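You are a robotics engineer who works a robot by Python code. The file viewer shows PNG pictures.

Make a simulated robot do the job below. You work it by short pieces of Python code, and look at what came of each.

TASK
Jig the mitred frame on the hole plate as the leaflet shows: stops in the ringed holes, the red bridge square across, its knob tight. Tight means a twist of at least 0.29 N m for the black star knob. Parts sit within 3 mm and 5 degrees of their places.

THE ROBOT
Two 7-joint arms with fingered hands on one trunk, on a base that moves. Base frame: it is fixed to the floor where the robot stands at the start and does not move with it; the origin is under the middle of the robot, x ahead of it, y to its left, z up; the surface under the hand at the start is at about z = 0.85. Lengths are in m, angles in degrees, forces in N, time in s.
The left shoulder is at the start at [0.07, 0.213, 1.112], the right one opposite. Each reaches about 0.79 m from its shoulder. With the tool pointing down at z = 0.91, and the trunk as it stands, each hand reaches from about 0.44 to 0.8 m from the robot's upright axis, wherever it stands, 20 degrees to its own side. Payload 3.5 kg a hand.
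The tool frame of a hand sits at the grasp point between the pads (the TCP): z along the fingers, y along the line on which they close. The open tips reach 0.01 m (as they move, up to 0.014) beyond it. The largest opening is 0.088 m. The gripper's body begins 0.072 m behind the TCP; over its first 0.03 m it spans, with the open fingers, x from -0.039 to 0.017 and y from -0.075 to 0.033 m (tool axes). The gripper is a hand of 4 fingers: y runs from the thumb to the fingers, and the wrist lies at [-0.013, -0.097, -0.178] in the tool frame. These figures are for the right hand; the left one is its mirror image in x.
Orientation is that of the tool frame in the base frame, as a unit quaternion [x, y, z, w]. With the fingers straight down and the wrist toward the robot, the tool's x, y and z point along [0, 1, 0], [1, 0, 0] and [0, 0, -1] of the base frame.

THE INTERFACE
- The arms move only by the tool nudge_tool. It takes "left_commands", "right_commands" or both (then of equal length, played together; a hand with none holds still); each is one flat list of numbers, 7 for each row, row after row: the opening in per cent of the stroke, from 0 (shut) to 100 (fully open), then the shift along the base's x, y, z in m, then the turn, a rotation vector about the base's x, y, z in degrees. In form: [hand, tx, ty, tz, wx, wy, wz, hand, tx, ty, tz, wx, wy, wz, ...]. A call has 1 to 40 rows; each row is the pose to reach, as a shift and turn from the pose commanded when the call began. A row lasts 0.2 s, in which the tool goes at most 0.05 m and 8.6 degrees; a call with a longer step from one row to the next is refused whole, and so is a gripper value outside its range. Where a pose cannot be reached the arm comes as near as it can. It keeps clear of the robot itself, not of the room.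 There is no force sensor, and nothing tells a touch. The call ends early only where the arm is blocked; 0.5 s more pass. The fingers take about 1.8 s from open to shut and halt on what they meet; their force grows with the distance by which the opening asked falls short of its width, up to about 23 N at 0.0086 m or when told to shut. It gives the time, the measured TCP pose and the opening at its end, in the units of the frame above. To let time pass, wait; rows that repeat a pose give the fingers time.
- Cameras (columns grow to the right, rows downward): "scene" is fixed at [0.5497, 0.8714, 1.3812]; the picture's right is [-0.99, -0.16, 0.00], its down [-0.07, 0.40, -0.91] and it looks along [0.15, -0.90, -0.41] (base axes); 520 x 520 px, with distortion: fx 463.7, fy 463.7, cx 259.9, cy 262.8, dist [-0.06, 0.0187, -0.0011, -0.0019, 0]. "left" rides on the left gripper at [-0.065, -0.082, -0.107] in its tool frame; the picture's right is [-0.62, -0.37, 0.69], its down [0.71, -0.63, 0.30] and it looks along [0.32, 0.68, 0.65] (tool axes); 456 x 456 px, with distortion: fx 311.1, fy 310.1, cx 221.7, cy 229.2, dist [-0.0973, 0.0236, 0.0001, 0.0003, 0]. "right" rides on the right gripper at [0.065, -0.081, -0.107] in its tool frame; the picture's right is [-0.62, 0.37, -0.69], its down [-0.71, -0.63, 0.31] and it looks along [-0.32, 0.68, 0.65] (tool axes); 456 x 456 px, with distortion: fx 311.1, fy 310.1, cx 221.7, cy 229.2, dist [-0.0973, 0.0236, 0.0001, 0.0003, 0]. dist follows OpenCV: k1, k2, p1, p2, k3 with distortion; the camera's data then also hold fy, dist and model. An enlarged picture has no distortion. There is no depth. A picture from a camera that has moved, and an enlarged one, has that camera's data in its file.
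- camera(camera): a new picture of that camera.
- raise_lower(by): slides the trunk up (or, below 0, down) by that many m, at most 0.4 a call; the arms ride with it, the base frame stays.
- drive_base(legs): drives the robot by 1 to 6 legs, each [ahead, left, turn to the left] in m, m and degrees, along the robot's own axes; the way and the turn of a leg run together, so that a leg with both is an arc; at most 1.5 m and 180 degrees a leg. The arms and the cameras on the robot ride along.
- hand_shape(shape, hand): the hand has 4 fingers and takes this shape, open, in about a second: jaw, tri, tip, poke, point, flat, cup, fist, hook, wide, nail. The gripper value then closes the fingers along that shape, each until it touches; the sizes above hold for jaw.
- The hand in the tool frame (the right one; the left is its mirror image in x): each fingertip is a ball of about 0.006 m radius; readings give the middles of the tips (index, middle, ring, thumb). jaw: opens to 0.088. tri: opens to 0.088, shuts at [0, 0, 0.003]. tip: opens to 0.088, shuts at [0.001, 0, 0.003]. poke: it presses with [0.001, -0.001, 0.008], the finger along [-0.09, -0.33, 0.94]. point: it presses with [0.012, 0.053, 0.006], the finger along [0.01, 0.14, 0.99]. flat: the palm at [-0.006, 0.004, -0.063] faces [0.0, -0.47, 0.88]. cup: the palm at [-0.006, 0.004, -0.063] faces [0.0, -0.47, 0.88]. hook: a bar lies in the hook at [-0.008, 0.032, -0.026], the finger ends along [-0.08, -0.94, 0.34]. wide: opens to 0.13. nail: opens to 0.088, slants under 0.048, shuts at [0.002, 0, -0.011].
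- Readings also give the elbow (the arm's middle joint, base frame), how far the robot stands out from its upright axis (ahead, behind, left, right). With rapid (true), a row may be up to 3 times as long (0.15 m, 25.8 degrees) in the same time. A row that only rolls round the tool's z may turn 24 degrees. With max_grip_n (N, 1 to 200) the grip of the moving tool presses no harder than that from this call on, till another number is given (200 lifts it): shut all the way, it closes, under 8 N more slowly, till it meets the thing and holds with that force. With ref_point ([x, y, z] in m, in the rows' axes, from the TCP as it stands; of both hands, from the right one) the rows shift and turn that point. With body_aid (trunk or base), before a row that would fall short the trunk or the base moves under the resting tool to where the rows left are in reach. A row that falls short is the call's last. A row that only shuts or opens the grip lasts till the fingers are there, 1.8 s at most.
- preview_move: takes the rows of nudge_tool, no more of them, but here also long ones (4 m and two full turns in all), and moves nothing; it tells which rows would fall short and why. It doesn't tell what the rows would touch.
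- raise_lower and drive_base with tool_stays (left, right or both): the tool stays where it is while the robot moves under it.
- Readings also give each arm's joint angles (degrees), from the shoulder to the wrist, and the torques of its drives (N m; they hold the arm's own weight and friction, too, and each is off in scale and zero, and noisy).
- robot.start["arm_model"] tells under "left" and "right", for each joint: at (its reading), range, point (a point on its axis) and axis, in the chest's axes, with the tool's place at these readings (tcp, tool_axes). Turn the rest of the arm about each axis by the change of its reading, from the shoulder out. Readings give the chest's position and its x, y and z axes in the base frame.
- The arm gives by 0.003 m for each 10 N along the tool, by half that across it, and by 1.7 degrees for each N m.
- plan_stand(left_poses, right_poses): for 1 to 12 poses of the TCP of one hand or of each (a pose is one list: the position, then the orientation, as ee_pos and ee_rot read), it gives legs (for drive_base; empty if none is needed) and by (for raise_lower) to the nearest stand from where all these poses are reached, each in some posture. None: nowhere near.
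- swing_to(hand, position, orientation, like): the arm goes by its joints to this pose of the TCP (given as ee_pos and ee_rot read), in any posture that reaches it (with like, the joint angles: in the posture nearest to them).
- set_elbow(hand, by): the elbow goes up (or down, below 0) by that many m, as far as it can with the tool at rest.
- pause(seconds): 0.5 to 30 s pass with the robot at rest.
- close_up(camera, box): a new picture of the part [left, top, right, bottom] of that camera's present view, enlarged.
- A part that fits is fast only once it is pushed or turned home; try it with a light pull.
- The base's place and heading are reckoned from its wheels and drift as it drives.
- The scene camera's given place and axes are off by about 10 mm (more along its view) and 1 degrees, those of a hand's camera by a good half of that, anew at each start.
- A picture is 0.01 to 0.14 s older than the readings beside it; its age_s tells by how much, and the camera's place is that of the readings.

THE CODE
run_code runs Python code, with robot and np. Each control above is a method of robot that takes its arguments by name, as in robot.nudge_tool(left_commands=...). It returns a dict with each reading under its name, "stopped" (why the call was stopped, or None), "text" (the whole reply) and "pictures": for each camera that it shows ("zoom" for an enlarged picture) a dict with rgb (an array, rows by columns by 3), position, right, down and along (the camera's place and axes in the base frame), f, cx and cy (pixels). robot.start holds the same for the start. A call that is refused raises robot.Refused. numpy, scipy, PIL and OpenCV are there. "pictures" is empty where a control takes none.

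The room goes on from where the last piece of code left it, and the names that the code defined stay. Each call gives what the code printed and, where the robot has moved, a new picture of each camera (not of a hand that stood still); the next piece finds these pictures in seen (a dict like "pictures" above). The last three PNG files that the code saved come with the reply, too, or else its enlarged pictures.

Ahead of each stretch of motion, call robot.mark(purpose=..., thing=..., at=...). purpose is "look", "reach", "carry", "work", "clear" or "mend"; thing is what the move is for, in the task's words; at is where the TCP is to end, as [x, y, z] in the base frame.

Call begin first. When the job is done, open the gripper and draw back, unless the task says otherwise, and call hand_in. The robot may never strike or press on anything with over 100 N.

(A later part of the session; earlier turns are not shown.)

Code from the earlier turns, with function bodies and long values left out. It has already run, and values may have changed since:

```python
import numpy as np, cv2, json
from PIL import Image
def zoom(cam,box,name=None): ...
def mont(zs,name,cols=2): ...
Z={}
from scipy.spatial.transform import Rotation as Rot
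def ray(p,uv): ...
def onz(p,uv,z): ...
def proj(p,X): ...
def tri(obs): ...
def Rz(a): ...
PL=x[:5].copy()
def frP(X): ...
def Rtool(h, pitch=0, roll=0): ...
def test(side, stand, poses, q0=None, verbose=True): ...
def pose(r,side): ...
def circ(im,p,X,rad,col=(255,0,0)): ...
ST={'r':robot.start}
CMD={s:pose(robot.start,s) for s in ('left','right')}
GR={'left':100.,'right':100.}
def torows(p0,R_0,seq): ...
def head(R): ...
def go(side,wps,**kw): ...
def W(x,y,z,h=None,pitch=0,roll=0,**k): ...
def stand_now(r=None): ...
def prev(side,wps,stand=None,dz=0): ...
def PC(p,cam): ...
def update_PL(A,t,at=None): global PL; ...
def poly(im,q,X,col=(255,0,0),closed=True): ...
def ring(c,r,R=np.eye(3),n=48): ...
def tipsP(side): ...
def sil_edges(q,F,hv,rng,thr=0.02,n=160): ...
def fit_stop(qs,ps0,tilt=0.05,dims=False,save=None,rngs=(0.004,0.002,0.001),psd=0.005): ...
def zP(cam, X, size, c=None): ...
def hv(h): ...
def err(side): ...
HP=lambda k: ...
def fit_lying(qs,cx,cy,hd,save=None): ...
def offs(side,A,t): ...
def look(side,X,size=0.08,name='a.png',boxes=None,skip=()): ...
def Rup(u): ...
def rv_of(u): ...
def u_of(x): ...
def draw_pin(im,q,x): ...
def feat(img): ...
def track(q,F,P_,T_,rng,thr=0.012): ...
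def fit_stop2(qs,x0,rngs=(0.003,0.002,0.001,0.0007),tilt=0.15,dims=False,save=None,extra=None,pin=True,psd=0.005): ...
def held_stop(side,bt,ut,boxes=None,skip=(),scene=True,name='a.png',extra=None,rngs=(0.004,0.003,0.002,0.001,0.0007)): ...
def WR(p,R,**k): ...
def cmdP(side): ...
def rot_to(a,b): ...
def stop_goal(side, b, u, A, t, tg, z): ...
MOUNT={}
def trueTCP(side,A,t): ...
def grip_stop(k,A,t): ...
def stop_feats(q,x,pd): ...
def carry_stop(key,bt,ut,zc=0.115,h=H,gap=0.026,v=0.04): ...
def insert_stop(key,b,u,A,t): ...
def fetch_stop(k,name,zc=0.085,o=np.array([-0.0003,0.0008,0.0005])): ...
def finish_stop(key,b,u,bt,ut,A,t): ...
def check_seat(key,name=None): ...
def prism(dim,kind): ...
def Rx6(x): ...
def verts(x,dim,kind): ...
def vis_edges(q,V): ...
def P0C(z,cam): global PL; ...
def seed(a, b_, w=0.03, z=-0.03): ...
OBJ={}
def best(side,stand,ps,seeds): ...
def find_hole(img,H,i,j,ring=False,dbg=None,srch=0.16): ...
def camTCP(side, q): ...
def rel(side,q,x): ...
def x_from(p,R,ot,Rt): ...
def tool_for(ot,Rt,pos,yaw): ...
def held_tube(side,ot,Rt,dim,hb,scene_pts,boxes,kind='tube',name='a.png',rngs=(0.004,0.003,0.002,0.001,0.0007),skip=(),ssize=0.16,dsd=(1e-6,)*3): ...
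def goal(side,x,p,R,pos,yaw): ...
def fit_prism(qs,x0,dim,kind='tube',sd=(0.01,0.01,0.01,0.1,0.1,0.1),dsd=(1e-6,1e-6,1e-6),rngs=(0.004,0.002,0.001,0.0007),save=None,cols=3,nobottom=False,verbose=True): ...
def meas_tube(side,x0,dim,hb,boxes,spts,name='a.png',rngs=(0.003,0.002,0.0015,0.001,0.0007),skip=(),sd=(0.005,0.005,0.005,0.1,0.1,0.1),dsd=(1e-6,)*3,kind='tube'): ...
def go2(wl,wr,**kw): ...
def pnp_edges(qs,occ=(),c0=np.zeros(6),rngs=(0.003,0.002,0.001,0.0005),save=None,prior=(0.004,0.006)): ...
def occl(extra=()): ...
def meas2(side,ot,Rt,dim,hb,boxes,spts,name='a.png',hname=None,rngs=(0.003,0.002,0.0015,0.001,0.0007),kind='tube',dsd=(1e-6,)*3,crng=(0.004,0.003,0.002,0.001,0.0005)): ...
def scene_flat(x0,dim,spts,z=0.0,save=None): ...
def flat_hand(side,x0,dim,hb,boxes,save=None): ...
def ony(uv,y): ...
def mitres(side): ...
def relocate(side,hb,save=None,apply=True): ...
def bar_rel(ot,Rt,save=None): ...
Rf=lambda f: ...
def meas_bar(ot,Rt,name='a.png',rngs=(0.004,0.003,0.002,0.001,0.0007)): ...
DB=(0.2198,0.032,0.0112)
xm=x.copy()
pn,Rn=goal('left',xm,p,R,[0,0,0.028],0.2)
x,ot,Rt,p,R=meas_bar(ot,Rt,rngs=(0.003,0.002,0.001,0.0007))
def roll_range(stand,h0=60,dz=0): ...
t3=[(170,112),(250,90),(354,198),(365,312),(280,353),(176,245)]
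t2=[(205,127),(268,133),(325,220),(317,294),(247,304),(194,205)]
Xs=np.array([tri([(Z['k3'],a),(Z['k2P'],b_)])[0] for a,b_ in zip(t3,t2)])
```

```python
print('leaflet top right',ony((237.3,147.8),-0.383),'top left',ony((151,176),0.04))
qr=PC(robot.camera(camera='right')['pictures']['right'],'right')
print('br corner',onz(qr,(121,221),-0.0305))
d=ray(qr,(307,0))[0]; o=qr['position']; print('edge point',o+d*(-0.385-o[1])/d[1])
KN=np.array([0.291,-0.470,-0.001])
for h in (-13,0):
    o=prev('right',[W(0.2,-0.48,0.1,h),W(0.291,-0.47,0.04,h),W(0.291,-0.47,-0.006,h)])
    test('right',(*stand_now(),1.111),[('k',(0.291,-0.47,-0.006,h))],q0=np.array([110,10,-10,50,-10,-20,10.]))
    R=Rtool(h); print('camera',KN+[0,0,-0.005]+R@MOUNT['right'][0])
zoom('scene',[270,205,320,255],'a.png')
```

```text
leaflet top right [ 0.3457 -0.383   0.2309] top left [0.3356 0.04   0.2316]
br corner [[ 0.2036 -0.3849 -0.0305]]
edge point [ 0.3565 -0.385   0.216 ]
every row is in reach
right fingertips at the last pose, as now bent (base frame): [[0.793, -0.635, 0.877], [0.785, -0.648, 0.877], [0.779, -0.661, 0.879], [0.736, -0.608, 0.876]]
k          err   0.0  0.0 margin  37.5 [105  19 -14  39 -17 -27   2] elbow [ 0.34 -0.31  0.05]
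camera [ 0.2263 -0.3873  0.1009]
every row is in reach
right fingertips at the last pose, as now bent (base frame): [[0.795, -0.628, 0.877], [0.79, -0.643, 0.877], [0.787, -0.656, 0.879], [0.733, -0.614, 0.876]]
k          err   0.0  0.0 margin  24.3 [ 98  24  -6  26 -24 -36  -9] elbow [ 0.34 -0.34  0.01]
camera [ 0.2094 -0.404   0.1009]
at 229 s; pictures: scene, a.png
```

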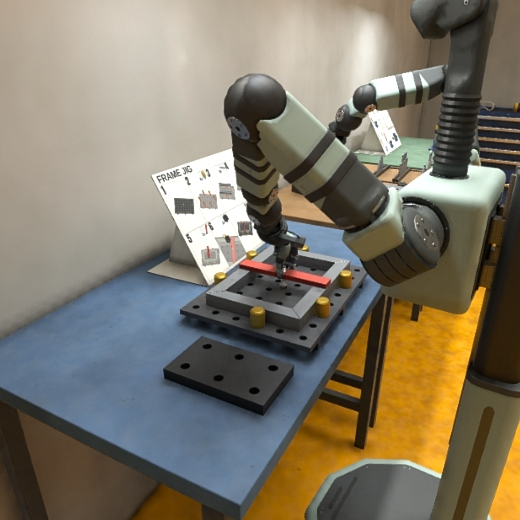

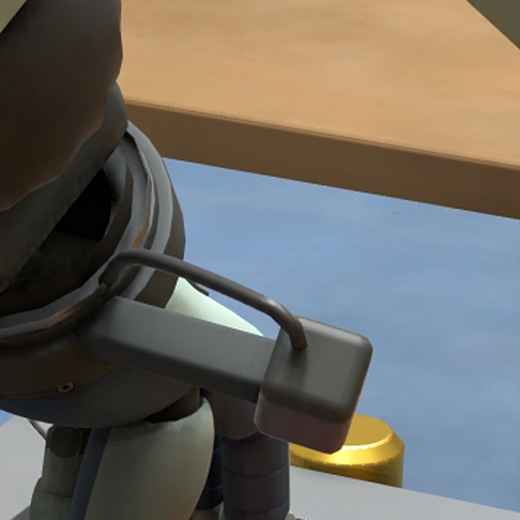

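```python
pc,Rc=cmdP('left')
robot.mark(purpose='clear',thing='red bridge',at=frP([0.14,0.36,0.15]).tolist())
go('left',[dict(g=58,n=1)])
robot.mark(purpose='reach',thing='black star knob',at=frP([0.291,-0.47,-0.006]).tolist())
r=robot.hand_shape(shape='tri',hand='right'); ST['r']=r; GR['right']=100.
r=go2([WR(pc+[0,0,0.07],Rc,v=0.022,b=0.025),W(0.14,0.36,0.15,-15)],[W(0.19,-0.475,0.12,-13,g=75,v=0.03,b=0.05),W(0.288,-0.47,0.07,-13,v=0.025,b=0.02),W(0.29,-0.47,0.03,-13,v=0.016)])
def bridge_flat(save=None):
    x0=np.r_[OBJ['bridge'][:2],0.0302,0,0,OBJ['bridge'][5]]
    return fit_prism([zP('scene',x0[:3]+Rx6(x0)@[s_,0,0.005],0.08) for s_ in (0.09,-0.09)],x0,DB,kind='bar',sd=(0.002,0.002,1e-5,1e-5,1e-5,0.05),rngs=(0.004,0.002,0.001,0.0007),save=save)
OBJ['bridge']=bridge_flat()
qk=PC(zoom('right',[130,240,240,350],'a.png'),'right')
```

```text
t=230.9 left plate [0.0018 0.0004 0.0349] head -90.37 zaxis [ 0.0522 -0.0099 -0.9986] open 0.0511 meas-cmd(mm) [ 1.3224 -0.6265 -0.6135] q [140.8, 23.2, 31.1, 129.5, 0.3, -8.9, -77.4] stopped None
t=235.9 left plate [0.1401 0.3581 0.1504] head -14.87 zaxis [ 0.0015 -0.0042 -1.    ] open 0.0509 meas-cmd(mm) [ 0.0573 -1.9283  0.427 ] q [162.8, 71.6, 36.1, 102.5, 66.1, -11.8, -70.4] stopped None
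t=235.9 right plate [ 0.2906 -0.4692  0.0306] head -12.92 zaxis [ 0.003  -0.0027 -1.    ] open 0.0681 meas-cmd(mm) [0.5989 0.7654 0.627 ] q [111.3, 27.7, 21.3, 45.0, 19.8, -26.7, -35.6] stopped None
fit [ 0.13  0.41 30.2 ] tilt [ 0. -0.] yaw -0.9 dim [219.8  32.   11.2] inl 208 / 218
at 236 s; pictures: scene, right, left, a.png
```

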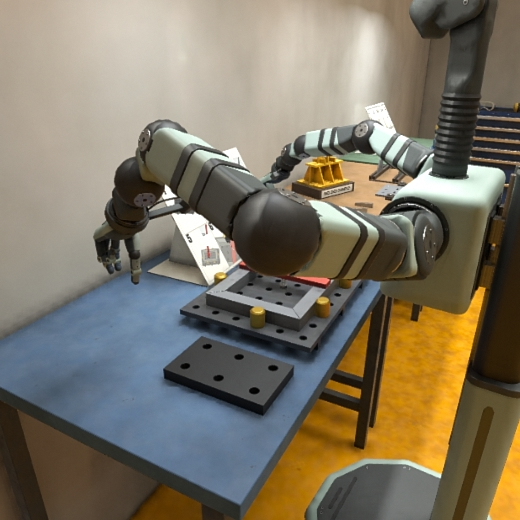

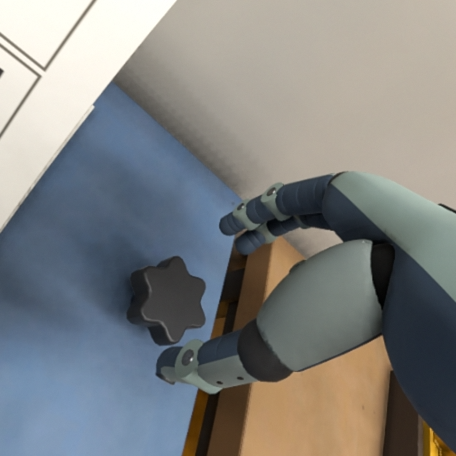

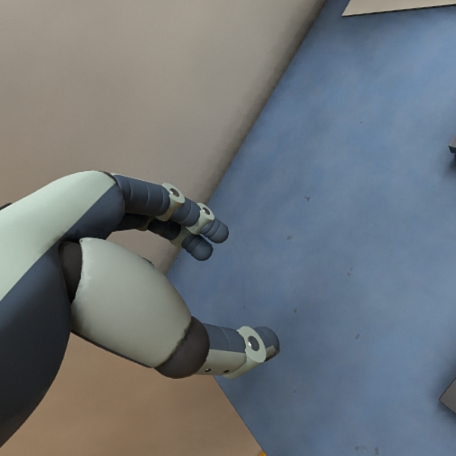

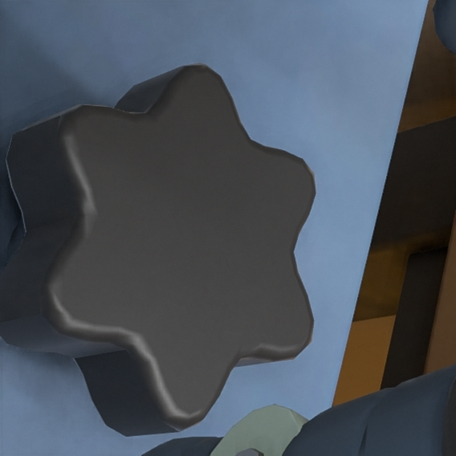

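```python
import inspect
print(qk.keys())
print(cmdP('right'))
```

```text
dict_keys(['position', 'right', 'down', 'along', 'f', 'cx', 'cy', 'age_s', 'rgb'])
(array([ 0.29, -0.47,  0.03]), array([[ 0.225 ,  0.9744,  0.    ],
       [ 0.9744, -0.225 ,  0.    ],
       [ 0.    ,  0.    , -1.    ]]))
at 236 s; pictures: none, as the robot has not moved
```

```python
qk=PC(zoom('right',[120,230,250,360]),'right')
Image.fromarray(qk['rgb']).save('k.png'); print(qk['rgb'].shape)
fr=robot.camera(camera='right')['pictures']['right']; Image.fromarray(fr['rgb']).save('f.png')
zs=zP('scene',[0.291,-0.47,0.0],0.16); Image.fromarray(zs['rgb']).save('s.png')
print(camTCP('right',qk)[0]); print(tipsP('right'))
print(ST['r']['text'])
```

```text
(456, 456, 3)
[ 0.2908 -0.4695  0.03  ]
[[ 0.331  -0.472   0.0276]
 [ 0.3276 -0.4859  0.028 ]
 [ 0.2803 -0.4885  0.0774]
 [ 0.2529 -0.4599  0.0272]]
time: 235.9
left_ee_pos: [0.8804, 0.2079, 1.0367]
left_ee_rot: [0.88, 0.475, -0.001, 0.002]
left_opening: 0.0509
left_shape: tri
left_fingertips: [[-0.0072, 0.0318, 0.0041], [0.0075, 0.0325, 0.0027], [0.0208, -0.0056, -0.0454], [-0.0001, -0.0322, 0.0019]]
left_joint angles: [162.8, 71.6, 36.1, 102.5, 66.1, -11.8, -70.4]
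left_joint torques: [7.61, -10.32, 6.06, -0.61, -1.06, 0.15, 0.16]
left_elbow: [0.5899, 0.4274, 1.2097]
right_ee_pos: [0.7619, -0.6246, 0.9169]
right_ee_rot: [0.872, 0.49, 0.0, 0.002]
right_opening: 0.0681
right_shape: tri
right_fingertips: [[0.0063, 0.04, 0.0032], [-0.008, 0.0398, 0.0028], [-0.0212, -0.0056, -0.0468], [0.0007, -0.0389, 0.0033]]
right_joint angles: [111.3, 27.7, 21.3, 45.0, 19.8, -26.7, -35.6]
right_joint torques: [16.98, -2.39, 2.46, -4.5, -0.52, 0.36, -0.16]
right_elbow: [0.4443, -0.4154, 1.1851]
left joints allow a turn about the tool's z of: [200.0, -280.0]
right joints allow a turn about the tool's z of: [40.0, -20.0]
trunk travel left (down, up): [-0.674, 0.166]
robot x, y, heading: [0.2831, 0.0282, -23.3]
stands out: [0.76, 0.265, 0.558, 0.462]
chest position: [0.2853, 0.0261, 1.1128]
chest axes: [[0.9174, -0.3979, -0.0033], [0.3979, 0.9174, -0.0005], [0.0032, -0.0009, 1.0]]
at 236 s; pictures: k.png, f.png, s.png
```

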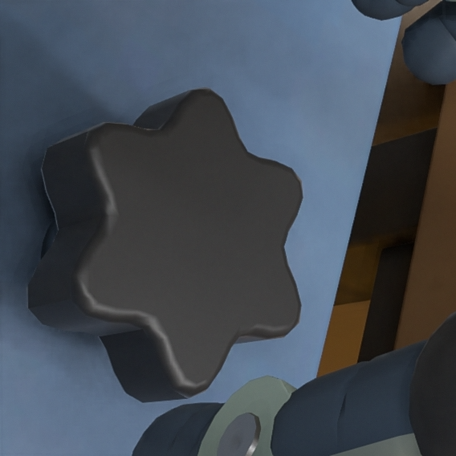

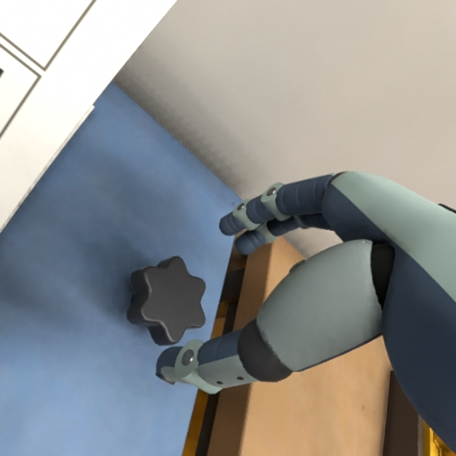

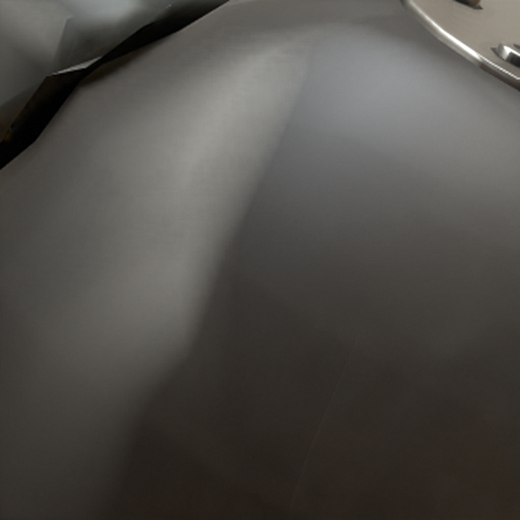

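```python
uv=np.array([(98,131),(202,91),(298,188),(296,320),(193,392),(80,290)],float)
for z in (-0.003,-0.001,0.001):
    P=onz(qk,uv,z); c=P.mean(0); print(z,c.round(4),np.linalg.norm(P-c,axis=1).round(4),np.degrees(np.arctan2(*(P-c)[:,[1,0]].T)).round(1))
def star(c,z,a0,R1=0.0235,R0=0.017,n=72):
    t=np.linspace(0,2*np.pi,n,endpoint=False); r=(R1+R0)/2+(R1-R0)/2*np.cos(6*(t-np.radians(a0)))
    return np.c_[c[0]+r*np.cos(t),c[1]+r*np.sin(t),np.full(n,z)]
P=onz(qk,uv,-0.001); c=P.mean(0)
outs=[]
for q in (qk,Z['k3'],Z['k2P']):
    im=q['rgb'].copy()
    print(q['position'])
    try:
        poly(im,q,star(c,-0.001,17)); poly(im,q,star(c,-0.015,17),(0,255,0))
    except Exception as e: print(e)
    outs.append(im)
mont(outs,'m.png',3)
```

```text
-0.003 [ 0.2927 -0.4718 -0.003 ] [0.0237 0.0236 0.0234 0.0238 0.024  0.0234] [  76.1   20.9  -44.4 -101.4 -161.1  136.7]
-0.001 [ 0.2917 -0.4706 -0.001 ] [0.0234 0.0233 0.023  0.0235 0.0237 0.023 ] [  76.1   20.9  -44.4 -101.4 -161.1  136.7]
0.001 [ 0.2908 -0.4693  0.001 ] [0.023  0.023  0.0227 0.0232 0.0233 0.0227] [  76.1   20.9  -44.4 -101.4 -161.1  136.7]
[ 0.2268 -0.3868  0.1355]
[ 0.0257 -0.2797  0.2728]
[-0.1703 -0.2955  0.347 ]
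at 236 s; pictures: m.png
```

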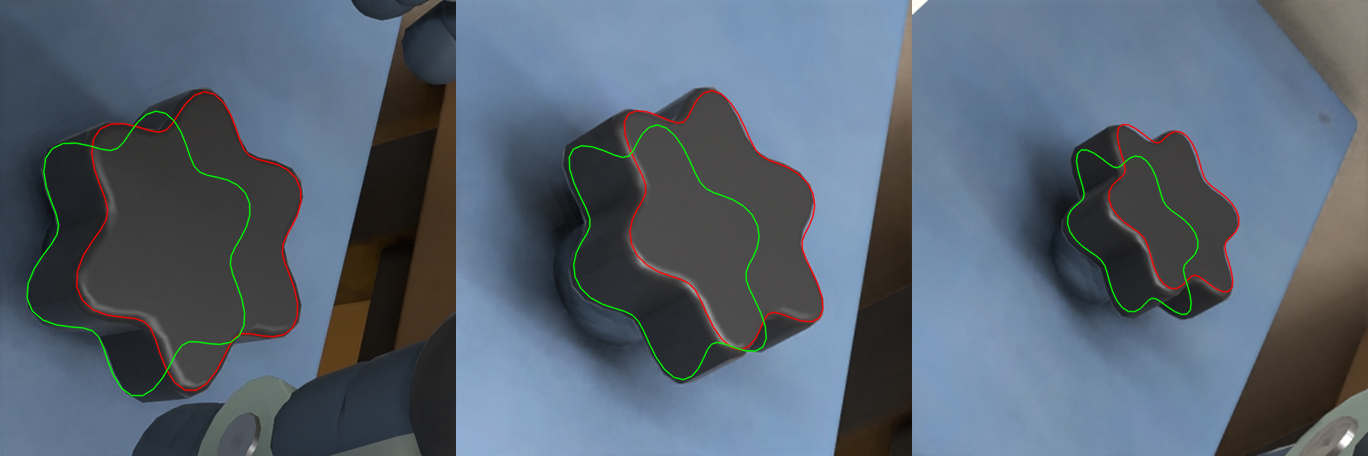

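```python
KC=np.array([0.2917,-0.4706])
robot.mark(purpose='reach',thing='black star knob',at=frP([0.2922,-0.4714,-0.0055]).tolist())
go('right',[W(0.2922,-0.4714,0.010,-12.3,g=70,v=0.012,b=0.005),W(0.2922,-0.4714,-0.0055,-12.3,g=66,v=0.008)])
q=PC(zoom('right',[110,150,310,350]),'right'); print(camTCP('right',q)[0]); print(tipsP('right'))
im=q['rgb'].copy(); poly(im,q,star(KC,-0.001,17.8)); poly(im,q,star(KC,-0.016,17.8),(0,255,0)); Image.fromarray(im).save('k.png')
```

```text
t=237.2 right plate [ 0.2941 -0.4714 -0.0065] head -12.51 zaxis [ 0.0001 -0.0028 -1.    ] open 0.0597 meas-cmd(mm) [ 1.8766 -0.0494 -0.973 ] q [105.5, 27.4, 22.0, 41.4, 16.6, -25.8, -35.1] stopped None
[ 0.2933 -0.4719 -0.0059]
[[ 0.3295 -0.4715 -0.0106]
 [ 0.3269 -0.4869 -0.0092]
 [ 0.2838 -0.4904  0.0395]
 [ 0.2596 -0.4639 -0.0094]]
at 237 s; pictures: scene, right, k.png
```

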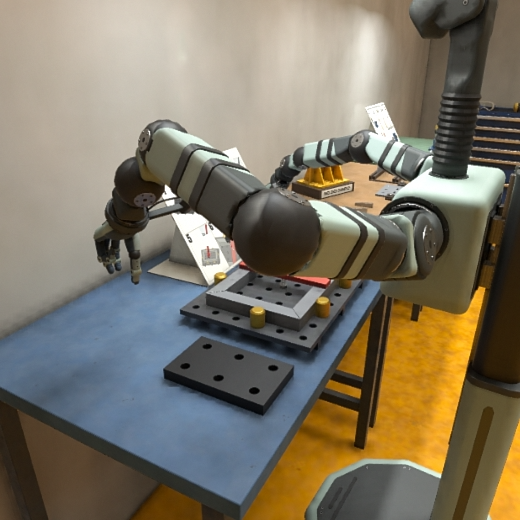

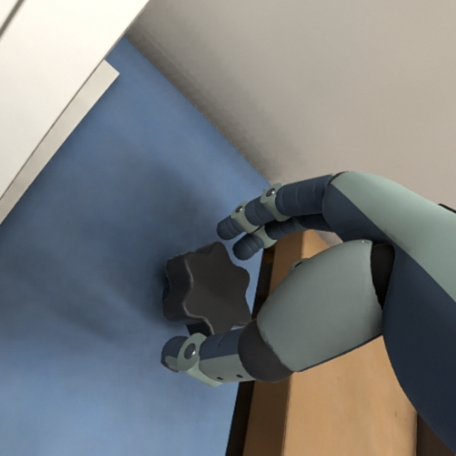

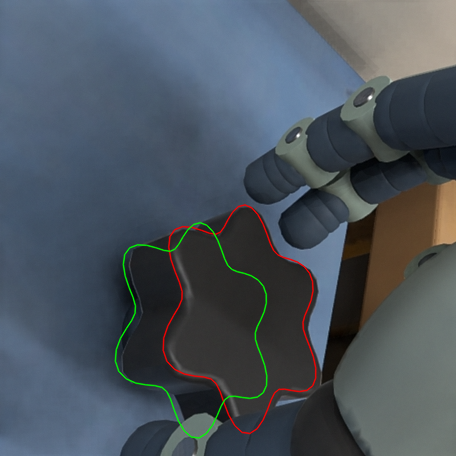

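```python
go('right',[dict(g=0,n=1)],max_grip_n=14)
q=PC(zoom('right',[130,190,290,350]),'right'); print(camTCP('right',q)[0]); print(tipsP('right')); print(ST['r']['right_fingertips'],ST['r']['right_joint torques'])
im=q['rgb'].copy(); poly(im,q,star(KC,-0.001,17.8)); poly(im,q,star(KC,-0.016,17.8),(0,255,0)); mont([im,q['rgb']],'k.png')
```

```text
t=238.7 right plate [ 0.2941 -0.4715 -0.0063] head -12.51 zaxis [ 0.0001 -0.0028 -1.    ] open 0.0354 meas-cmd(mm) [ 1.9082 -0.1443 -0.773 ] q [105.5, 27.4, 22.0, 41.4, 16.6, -25.8, -35.1] stopped None
[ 0.2932 -0.472  -0.0057]
[[ 0.3185 -0.4702 -0.0093]
 [ 0.3141 -0.4833 -0.0091]
 [ 0.2839 -0.4908  0.0417]
 [ 0.2695 -0.4659 -0.0094]]
[[0.0066, 0.0235, 0.003], [-0.0071, 0.0221, 0.0029], [-0.0211, -0.0058, -0.0479], [0.0002, -0.0253, 0.0031]] [16.85, -1.66, 2.35, -4.78, -0.56, 0.41, -0.15]
at 239 s; pictures: scene, right, k.png
```

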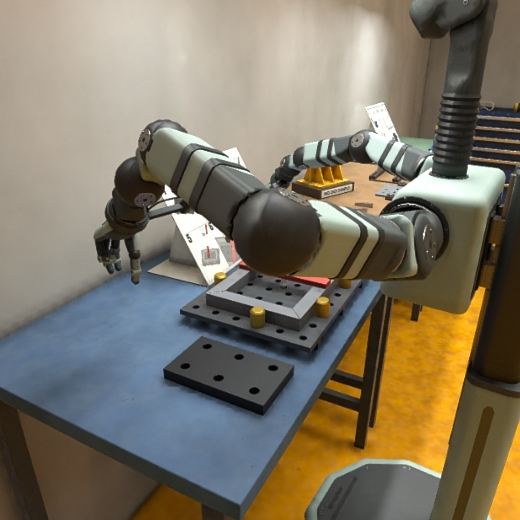

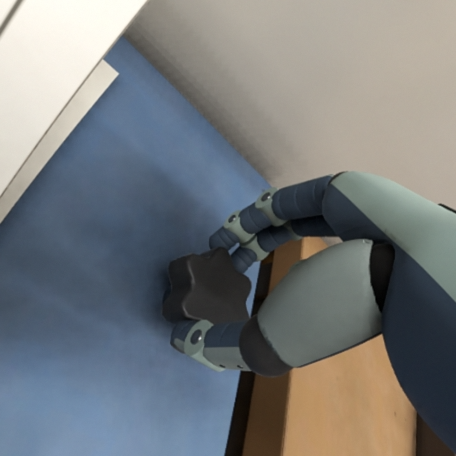

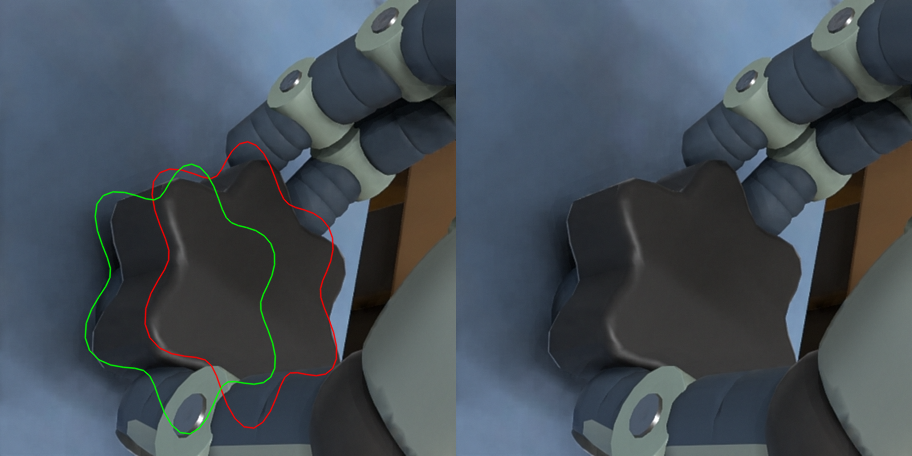

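```python
qh=PC(zoom('right',[150,230,265,345]),'right')
im=cv2.resize(qh['rgb'],None,fx=2,fy=2,interpolation=cv2.INTER_CUBIC).astype(float)
im=np.clip((im/255)**0.6*300,0,255).astype(np.uint8)
Image.fromarray(im).save('k.png')
```

```text
at 239 s; pictures: k.png
```

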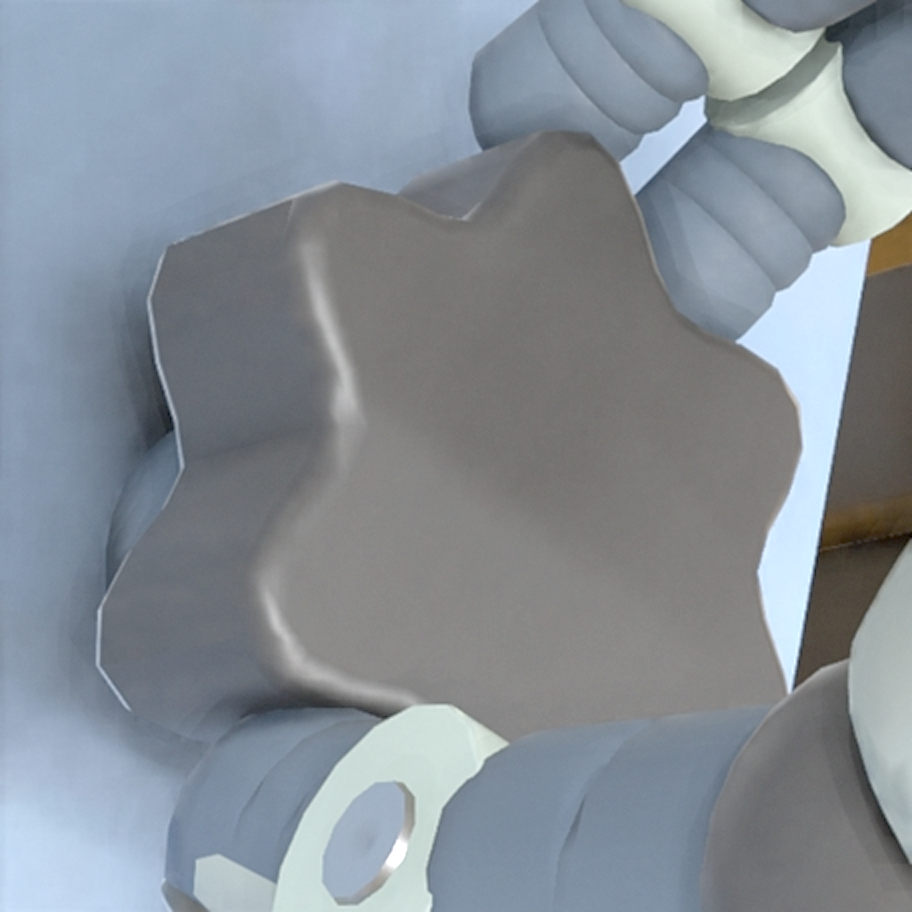

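```python
from scipy.optimize import least_squares
def sd_star(X,sh):
    R1,R0,T,e=sh[:4]
    r=np.hypot(X[...,0],X[...,1]); t=np.arctan2(X[...,1],X[...,0])
    a=(R1+R0)/2;b=(R1-R0)/2; c2=sh[4] if len(sh)>4 else 0
    rr=a+b*np.cos(6*t)+c2*(np.cos(12*t)-1); dr=-6*b*np.sin(6*t)-12*c2*np.sin(12*t)
    d2=(r-rr)/np.sqrt(1+(dr/rr)**2)+e
    dz=np.abs(X[...,2]+T/2)-T/2+e
    return np.minimum(np.maximum(d2,dz),0)+np.hypot(np.maximum(d2,0),np.maximum(dz,0))-e
def kR(x): return Rot.from_rotvec([x[4],x[5],0]).as_matrix()@Rz(x[3])
def kres(q,uv,x,sh):
    d=ray(q,uv); d=d/np.linalg.norm(d,axis=1)[:,None]; o=np.array(q['position']); D=np.linalg.norm(o-x[:3])
    ts=np.linspace(D-0.03,D+0.04,351)
    X=(o+d[:,None,:]*ts[None,:,None]-x[:3])@kR(x)
    return sd_star(X,sh).min(1)
def kedges(q,x,sh,excl=None,thr=12):
    # silhouette points: search across the model's outline for the strongest dark->light step
    H=q['rgb'].shape[0]; m=np.zeros((H*4,H*4),np.uint8); R=kR(x)
    t=np.linspace(0,2*np.pi,144,endpoint=False); rr=(sh[0]+sh[1])/2+(sh[0]-sh[1])/2*np.cos(6*t)+(sh[4] if len(sh)>4 else 0)*(np.cos(12*t)-1)
    for z in np.linspace(-0.0004,-sh[2]+0.0004,25):
        P=np.c_[rr*np.cos(t),rr*np.sin(t),np.full(144,z)]@R.T+x[:3]
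        cv2.fillPoly(m,[np.round((proj(q,P)+0.5)*4-0.5).astype(np.int32)],255)
    c=max(cv2.findContours(m,cv2.RETR_EXTERNAL,cv2.CHAIN_APPROX_NONE)[0],key=len)[:,0,:].astype(float); c=(c+0.5)/4-0.5
    return c
def kdraw(q,x,sh,gam=0.6):
    im=np.clip((q['rgb']/255.)**gam*290,0,255).astype(np.uint8).copy(); R=kR(x)
    t=np.linspace(0,2*np.pi,144,endpoint=False); rr=(sh[0]+sh[1])/2+(sh[0]-sh[1])/2*np.cos(6*t)+(sh[4] if len(sh)>4 else 0)*(np.cos(12*t)-1)
    for z,col in ((-0.0004,(255,0,0)),(-sh[2]+0.0004,(0,255,0))): poly(im,q,np.c_[rr*np.cos(t),rr*np.sin(t),np.full(144,z)]@R.T+x[:3],col)
    return im
def ksil(q,x,sh,rng=7,step=24,minstep=14):
    from scipy.ndimage import map_coordinates,gaussian_filter
    c=kedges(q,x,sh); g=gaussian_filter(q['rgb'][...,2].astype(float),0.8); out=[]
    cen=c.mean(0); n=len(c); area=np.sum(c[:,0]*np.roll(c[:,1],-1)-c[:,1]*np.roll(c[:,0],-1))
    for i in range(0,n,step):
        tg=c[(i+10)%n]-c[i-10]; tg/=np.linalg.norm(tg); nr=np.array([tg[1],-tg[0]])*np.sign(area)
        s=np.arange(-rng,rng+.01,0.25); P=c[i]+s[:,None]*nr
        if P.min()<1 or P.max()>g.shape[0]-2: continue
        v=map_coordinates(g,[P[:,1],P[:,0]],order=1); dv=v[8:]-v[:-8]; k=np.argmax(dv)
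        if dv[k]>minstep and 0<k<len(dv)-1: out.append(P[k+4])
    return np.array(out)
sh=np.array([0.0235,0.017,0.015,0.001,0.0]); x0=np.array([*KC,-0.001,17.8,0,0])
views=[qk,Z['k3'],Z['k2P']]
U=[ksil(q,x0,sh) for q in views]; print([len(u) for u in U])
def f(p):
    s=p[4:9]; r=[]
    for i,(q,u) in enumerate(zip(views,U)):
        x=np.array([*p[:4],0,0]); 
        if i: x[:3]+=p[9+3*(i-1):12+3*(i-1)]
        r.append(kres(q,u,x,s)*1000*(1,0.7,0.4)[i])
    return np.r_[np.concatenate(r),p[9:]*1000/0.7*0.15]
o=least_squares(f,np.r_[x0[:4],sh,np.zeros(6)],loss='soft_l1',f_scale=0.12,x_scale=np.r_[[1e-3]*3,1,[1e-3]*11])
print(o.x.round(5),np.median(np.abs(o.fun)))
KSH=o.x[4:9]; K0=np.r_[o.x[:4],0,0]
uvh=(np.array([(172,245),(230,220),(290,198),(335,183),(380,190),(420,182),(480,155),(540,132),(585,135),(612,160),(635,200),(655,265),(680,312),(740,345),(778,370),(798,410),(801,445),(785,495),(765,540),(758,572),(768,625),(785,680),(160,262),(149,300),(157,360),(172,415),(181,465),(160,515),(125,565),(101,612),(97,660),(125,705)])+0.5)/2-0.5
for free in (4,6):
    o2=least_squares(lambda p:kres(qh,uvh,np.r_[p,np.zeros(6-free)],KSH)*1000,(K0+[-0.001,-0.002,0,-5,0,0])[:free],loss='soft_l1',f_scale=0.15,x_scale=[1e-3,1e-3,1e-3,1,0.02,0.02][:free])
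    xh=np.r_[o2.x,np.zeros(6-free)]; print(xh.round(4),np.degrees(xh[4:]),np.sqrt(np.mean(o2.fun**2)))
    pt,Rt=camTCP('right',qh); print('in tool',(Rt.T@(xh[:3]-pt)*1000).round(2), 'lobe rel head',xh[3]-head(Rt))
mont([kdraw(qk,K0,KSH),kdraw(qh,xh,KSH)],'k.png')
```

```text
[123, 107, 78]
[ 0.293  -0.4722 -0.0024 18.0834  0.0247  0.0181  0.016   0.0023  0.      0.0011  0.0002 -0.0004 -0.0001  0.0011  0.0003] 0.04255056510990844
[ 0.2904 -0.4744 -0.0014 12.8525  0.      0.    ] [0. 0.] 0.07630260694904079
in tool [-2.96 -2.1  -4.37] lobe rel head 25.525668784747204
[ 0.2904 -0.4744 -0.0013 12.9174  0.003  -0.001 ] [ 0.1726 -0.0547] 0.07695107025059325
in tool [-2.95 -2.17 -4.44] lobe rel head 25.590602179603792
at 239 s; pictures: k.png
```

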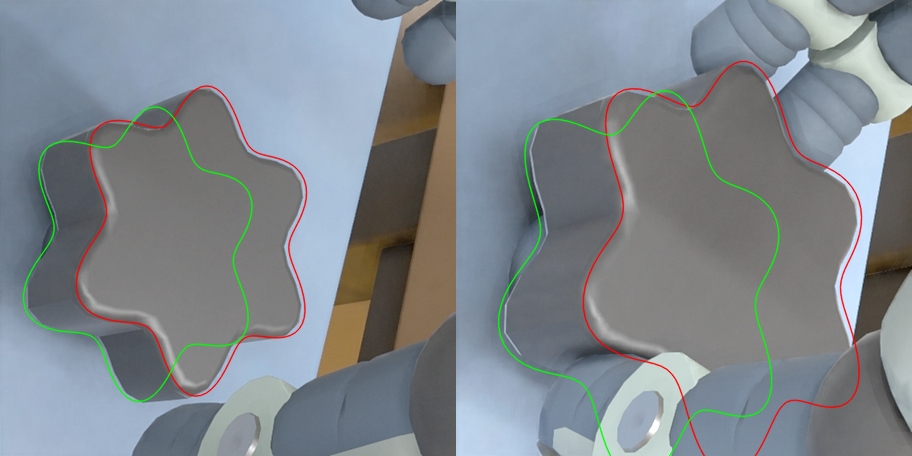

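```python
KT=np.array([-0.00296,-0.0021,-0.0044])
robot.mark(purpose='carry',thing='black star knob',at=frP([0.0,0.0,0.095]).tolist())
go('right',[W(0.2915,-0.4714,0.03,-12.3,v=0.012)])
def kfit(q,x0,it=3,free=6):
    x=np.array(x0,float)
    for k in range(it):
        u=ksil(q,x,KSH,rng=(12,6,4)[min(k,2)],step=16,minstep=10)
        o=least_squares(lambda p:np.r_[kres(q,u,np.r_[p,np.zeros(6-free)],KSH)*1000,(p[:3]-x0[:3])*30],x[:free],loss='cauchy',f_scale=0.12,x_scale=[1e-3,1e-3,1e-3,1,0.02,0.02][:free])
        x=np.r_[o.x,np.zeros(6-free)]
    pt,Rt=camTCP('right',q)
    print('knob',x[:4].round(4),'tilt',np.degrees(x[4:]).round(2),'n',len(u),'inl',int((np.abs(o.fun[:-3])<0.2).sum()),'| in tool',(Rt.T@(x[:3]-pt)*1000).round(2),'lobe rel',round((x[3]-head(Rt))%60,1))
    return x
def kguess(q,KT_=None,rel=25.5):
    pt,Rt=camTCP('right',q); return np.r_[pt+Rt@(KT if KT_ is None else KT_),head(Rt)+rel,0,0]
q1=PC(zoom('right',[150,230,265,345]),'right'); x1=kfit(q1,kguess(q1))
print(ST['r']['right_fingertips'])
mont([kdraw(q1,x1,KSH),qh['rgb']],'k.png')
path=[W(0.27,-0.473,0.075,-12.3),W(0.17,-0.47,0.12,-5),W(0.03,-0.25,0.135,75),W(0,0,0.125,165),W(0,0,0.095,170)]
prev('right',path)
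```

```text
t=239.8 right plate [ 0.2933 -0.4697  0.0281] head -12.51 zaxis [ 0.0001 -0.0028 -1.    ] open 0.0352 meas-cmd(mm) [ 1.7867  1.6901 -1.873 ] q [110.4, 27.2, 20.7, 43.4, 18.7, -27.8, -35.3] stopped None
knob [ 0.2903 -0.4722  0.0331 13.5913] tilt [1.97 2.05] n 40 inl 37 | in tool [-3.38 -2.11 -4.1 ] lobe rel 26.1
[[0.0065, 0.0232, 0.0024], [-0.0069, 0.0216, 0.0031], [-0.0212, -0.0054, -0.054], [0.0, -0.0266, 0.0019]]
every row is in reach
right fingertips at the last pose, as now bent (base frame): [[0.612, -0.082, 0.978], [0.621, -0.07, 0.978], [0.65, -0.07, 1.034], [0.66, -0.099, 0.978]]
at 240 s; pictures: scene, right, k.png
```

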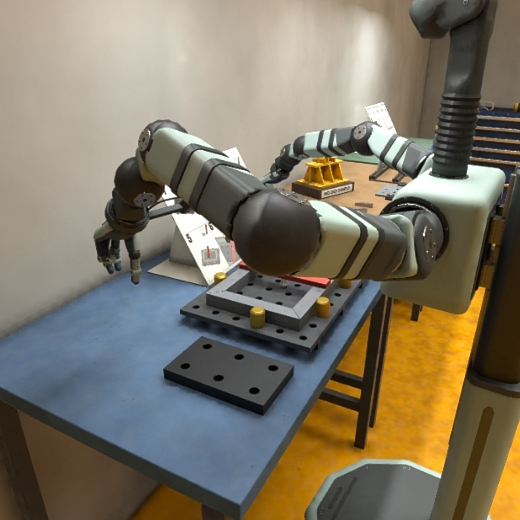

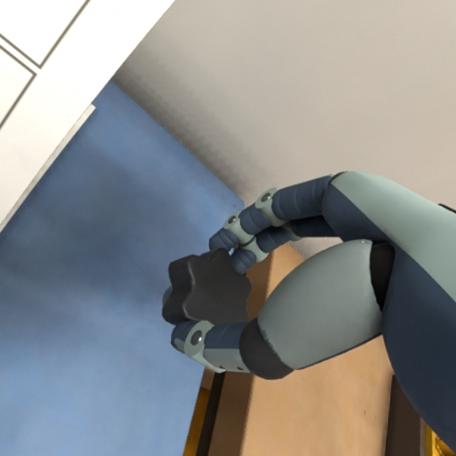

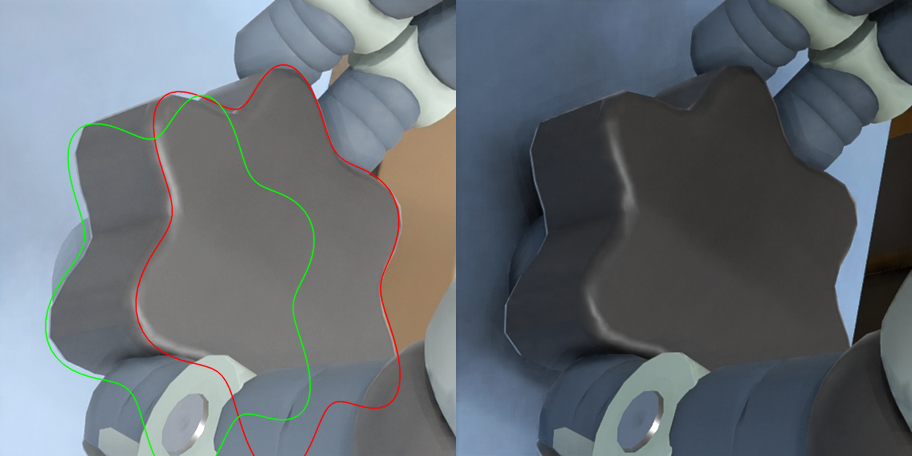

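```python
KT=np.array([-0.0031,-0.0021,-0.0043])
def KW(h,ztcp,c=(0,0),KT_=None,**k):
    o=Rtool(h)@(KT if KT_ is None else KT_); return W(c[0]-o[0],c[1]-o[1],ztcp,h,**k)
wp=[W(0.275,-0.473,0.07,-12.3,v=0.025,b=0.02),W(0.17,-0.47,0.12,0,v=0.035,b=0.06),W(0.04,-0.25,0.135,75,v=0.035,b=0.08),KW(165,0.125,v=0.035,b=0.02),KW(170,0.090,v=0.012)]
robot.mark(purpose='carry',thing='black star knob',at=wp[-1]['p'].tolist())
go('right',wp)
q1=PC(zoom('right',[150,230,265,345]),'right'); x1=kfit(q1,kguess(q1))
print(ST['r']['right_fingertips']); print(ST['r']['text'])
zs=zP('scene',[0,0,0.06],0.16)
mont([kdraw(q1,x1,KSH),zs],'k.png')
```

```text
t=246.9 right plate [-0.0028 -0.0006  0.0878] head 170.01 zaxis [-0.0041 -0.0017 -1.    ] open 0.0342 meas-cmd(mm) [-0.2428  2.0512 -2.173 ] q [134.1, -7.6, 36.6, 86.8, -16.3, -79.3, -122.6] stopped None
knob [  0.0055  -0.0006   0.098  195.2835] tilt [-1.82 -0.44] n 36 inl 33 | in tool [-1.18 -6.73 -9.52] lobe rel 25.2
[[0.0065, 0.0232, 0.0024], [-0.0069, 0.0216, 0.0031], [-0.0207, -0.0032, -0.055], [0.0001, -0.0262, 0.0031]]
time: 246.9
left_ee_pos: [0.8797, 0.2087, 1.0365]
left_ee_rot: [0.88, 0.475, -0.003, 0.002]
left_opening: 0.0509
left_shape: tri
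left_fingertips: [[-0.0072, 0.0318, 0.0041], [0.0075, 0.0325, 0.0027], [0.0208, -0.0056, -0.0454], [-0.0001, -0.0322, 0.0019]]
left_joint angles: [162.7, 71.4, 36.1, 102.6, 66.0, -11.8, -70.2]
left_joint torques: [8.04, -9.95, 5.99, -0.82, -0.98, 0.13, 0.13]
left_elbow: [0.5899, 0.4274, 1.2097]
right_ee_pos: [0.6315, -0.0873, 0.9741]
right_ee_rot: [-0.512, 0.859, 0.001, -0.002]
right_opening: 0.0342
right_shape: tri
right_fingertips: [[0.0065, 0.0232, 0.0024], [-0.0069, 0.0216, 0.0031], [-0.0207, -0.0032, -0.055], [0.0001, -0.0262, 0.0031]]
right_joint angles: [134.1, -7.6, 36.6, 86.8, -16.3, -79.3, -122.6]
right_joint torques: [13.56, 4.76, 2.76, -3.57, -0.54, -0.19, -0.21]
right_elbow: [0.4906, -0.2341, 1.2973]
right joints allow a turn about the tool's z of: [190.0, -20.0]
trunk travel left (down, up): [-0.674, 0.166]
robot x, y, heading: [0.2831, 0.0282, -23.3]
stands out: [0.537, 0.265, 0.56, 0.27]
chest position: [0.2863, 0.0285, 1.1117]
chest axes: [[0.9174, -0.3979, -0.0029], [0.3979, 0.9174, -0.0019], [0.0034, 0.0006, 1.0]]
at 247 s; pictures: scene, right, k.png
```

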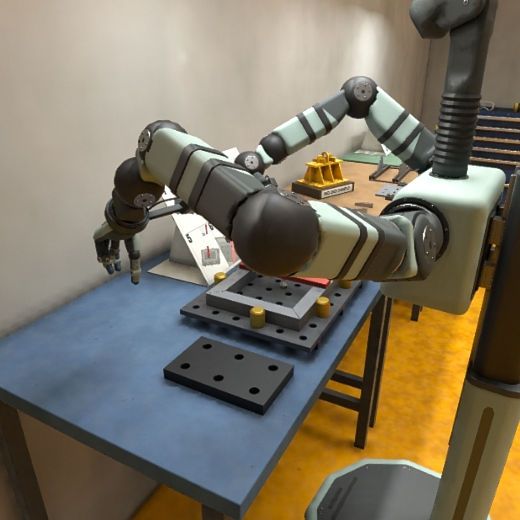

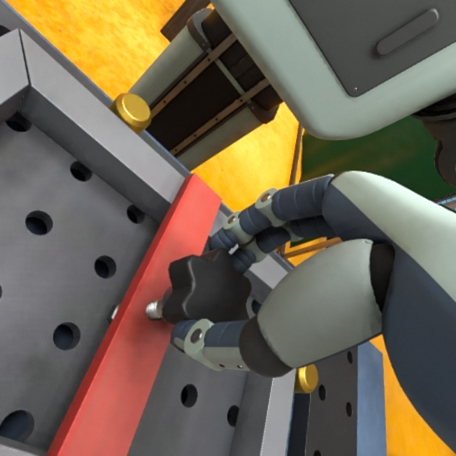

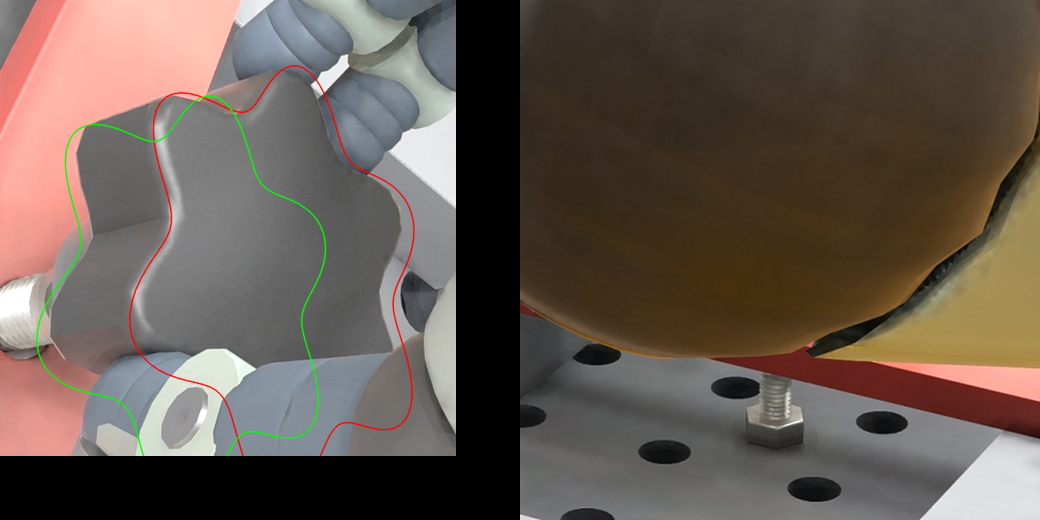

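```python
robot.mark(purpose='look',thing='black star knob',at=list(map(float,ST['r']['left_ee_pos'])))
r=robot.set_elbow(hand='left',by=0.09); ST['r']=r; print(r['stopped'],r['left_elbow'],r['left_ee_pos'],r['left_joint angles'])
zs=zP('scene',[0,0,0.065],0.12); Image.fromarray(zs['rgb']).save('s.png')
```

```text
None [0.5806, 0.4222, 1.2219] [0.8794, 0.2087, 1.0363] [169.1, 67.8, 25.7, 103.3, 60.4, -14.4, -68.1]
at 248 s; pictures: scene, s.png
```

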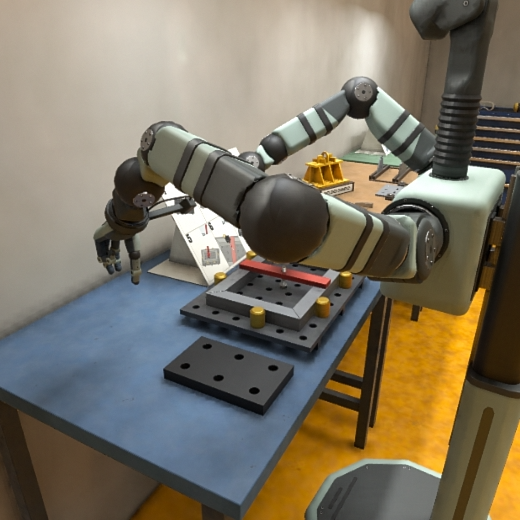

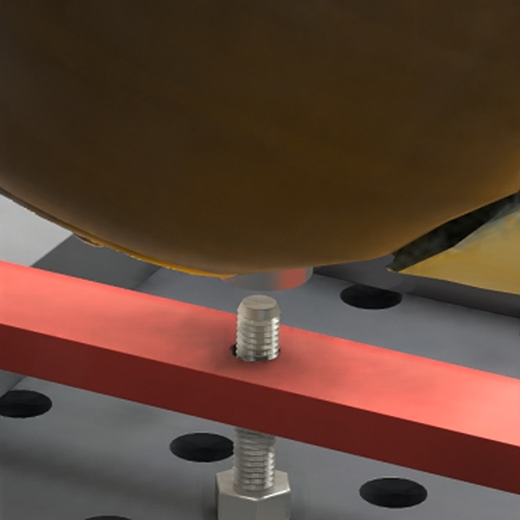

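```python
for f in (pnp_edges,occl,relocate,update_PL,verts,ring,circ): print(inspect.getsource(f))
zs=zP('scene',[0,0,0.055],0.05); 
im=zs['rgb'].copy()
poly(im,zs,circ([0,0,0.0538],0.004) if True else None,(0,255,0))
mont([zs['rgb'],im],'s.png')
qa=PC(zoom('right',[125,255,225,355]),'right'); Image.fromarray(cv2.resize(qa['rgb'],None,fx=2,fy=2,interpolation=cv2.INTER_CUBIC)).save('k.png')
```

```text
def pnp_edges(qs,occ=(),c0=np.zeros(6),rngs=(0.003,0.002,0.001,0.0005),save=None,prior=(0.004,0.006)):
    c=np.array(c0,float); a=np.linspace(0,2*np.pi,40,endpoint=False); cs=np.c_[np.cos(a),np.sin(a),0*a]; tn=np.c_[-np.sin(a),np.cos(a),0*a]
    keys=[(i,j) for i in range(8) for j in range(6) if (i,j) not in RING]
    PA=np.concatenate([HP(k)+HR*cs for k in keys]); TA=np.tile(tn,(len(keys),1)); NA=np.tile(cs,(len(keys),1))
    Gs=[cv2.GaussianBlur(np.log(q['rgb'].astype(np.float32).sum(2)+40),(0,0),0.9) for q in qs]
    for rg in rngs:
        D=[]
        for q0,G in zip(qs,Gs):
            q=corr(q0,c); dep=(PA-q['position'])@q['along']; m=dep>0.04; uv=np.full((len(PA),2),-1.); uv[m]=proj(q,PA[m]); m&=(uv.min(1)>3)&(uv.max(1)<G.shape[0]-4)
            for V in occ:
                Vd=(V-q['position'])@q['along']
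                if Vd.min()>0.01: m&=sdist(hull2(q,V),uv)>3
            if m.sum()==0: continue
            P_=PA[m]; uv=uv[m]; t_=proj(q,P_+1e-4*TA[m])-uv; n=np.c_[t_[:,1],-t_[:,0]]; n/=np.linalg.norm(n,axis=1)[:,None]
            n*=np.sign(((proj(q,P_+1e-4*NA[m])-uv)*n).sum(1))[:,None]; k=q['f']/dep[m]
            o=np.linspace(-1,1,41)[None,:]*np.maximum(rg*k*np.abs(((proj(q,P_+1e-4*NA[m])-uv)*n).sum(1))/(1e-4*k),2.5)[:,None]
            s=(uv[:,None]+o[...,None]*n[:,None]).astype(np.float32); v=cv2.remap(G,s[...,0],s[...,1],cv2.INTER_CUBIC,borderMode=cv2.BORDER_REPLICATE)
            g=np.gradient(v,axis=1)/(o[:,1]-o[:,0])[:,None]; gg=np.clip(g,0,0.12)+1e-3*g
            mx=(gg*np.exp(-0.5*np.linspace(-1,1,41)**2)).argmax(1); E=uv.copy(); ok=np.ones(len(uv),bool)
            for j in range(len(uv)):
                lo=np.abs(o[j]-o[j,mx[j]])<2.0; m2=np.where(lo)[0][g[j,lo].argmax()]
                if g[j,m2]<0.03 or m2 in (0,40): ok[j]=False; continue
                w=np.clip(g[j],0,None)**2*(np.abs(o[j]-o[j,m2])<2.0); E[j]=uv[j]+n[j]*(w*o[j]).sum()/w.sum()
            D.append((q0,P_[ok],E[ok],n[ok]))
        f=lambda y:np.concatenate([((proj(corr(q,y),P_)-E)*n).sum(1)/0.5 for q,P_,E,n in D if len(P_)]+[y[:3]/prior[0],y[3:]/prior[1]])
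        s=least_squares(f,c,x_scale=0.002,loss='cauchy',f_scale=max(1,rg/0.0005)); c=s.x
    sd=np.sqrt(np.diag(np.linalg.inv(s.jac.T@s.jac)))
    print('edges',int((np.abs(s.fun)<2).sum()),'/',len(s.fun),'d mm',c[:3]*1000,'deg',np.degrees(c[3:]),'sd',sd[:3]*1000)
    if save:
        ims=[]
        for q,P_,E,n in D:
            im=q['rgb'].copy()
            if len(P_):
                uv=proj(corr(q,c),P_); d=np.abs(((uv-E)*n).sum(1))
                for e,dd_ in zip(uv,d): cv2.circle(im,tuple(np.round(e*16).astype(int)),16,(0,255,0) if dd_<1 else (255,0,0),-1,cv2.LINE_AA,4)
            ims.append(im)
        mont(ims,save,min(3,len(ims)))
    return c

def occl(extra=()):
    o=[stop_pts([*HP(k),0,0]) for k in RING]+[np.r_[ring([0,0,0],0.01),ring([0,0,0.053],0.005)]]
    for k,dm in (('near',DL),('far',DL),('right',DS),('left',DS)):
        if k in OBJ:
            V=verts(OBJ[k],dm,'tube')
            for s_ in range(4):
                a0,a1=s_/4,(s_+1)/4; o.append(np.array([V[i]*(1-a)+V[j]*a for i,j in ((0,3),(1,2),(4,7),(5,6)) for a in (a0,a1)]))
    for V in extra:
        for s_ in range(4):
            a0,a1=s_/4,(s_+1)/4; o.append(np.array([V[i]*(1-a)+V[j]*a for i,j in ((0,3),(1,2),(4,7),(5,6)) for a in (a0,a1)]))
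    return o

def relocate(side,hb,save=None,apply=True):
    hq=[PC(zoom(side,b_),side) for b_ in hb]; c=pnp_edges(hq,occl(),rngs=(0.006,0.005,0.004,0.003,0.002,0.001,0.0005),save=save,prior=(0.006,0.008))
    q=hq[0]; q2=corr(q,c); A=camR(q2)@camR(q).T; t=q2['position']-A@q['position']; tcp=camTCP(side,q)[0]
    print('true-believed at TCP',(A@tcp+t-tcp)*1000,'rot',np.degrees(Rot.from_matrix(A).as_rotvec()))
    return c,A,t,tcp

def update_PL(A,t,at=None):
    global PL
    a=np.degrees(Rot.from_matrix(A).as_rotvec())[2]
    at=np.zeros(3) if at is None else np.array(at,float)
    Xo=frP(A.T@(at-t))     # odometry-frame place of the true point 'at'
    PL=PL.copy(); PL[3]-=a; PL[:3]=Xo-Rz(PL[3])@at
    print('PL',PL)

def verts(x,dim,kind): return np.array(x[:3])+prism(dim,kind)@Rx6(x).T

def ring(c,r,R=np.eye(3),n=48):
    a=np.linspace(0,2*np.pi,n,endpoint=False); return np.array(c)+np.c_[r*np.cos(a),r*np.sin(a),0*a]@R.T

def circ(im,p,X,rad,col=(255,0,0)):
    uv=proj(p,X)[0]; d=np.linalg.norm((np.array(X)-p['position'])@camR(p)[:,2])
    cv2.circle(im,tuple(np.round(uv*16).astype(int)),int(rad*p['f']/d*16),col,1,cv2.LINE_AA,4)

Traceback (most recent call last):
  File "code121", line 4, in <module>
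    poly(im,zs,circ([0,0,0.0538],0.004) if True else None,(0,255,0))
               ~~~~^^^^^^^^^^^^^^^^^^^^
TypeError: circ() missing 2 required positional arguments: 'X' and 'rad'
at 248 s; pictures: 1163_zoom.png
```

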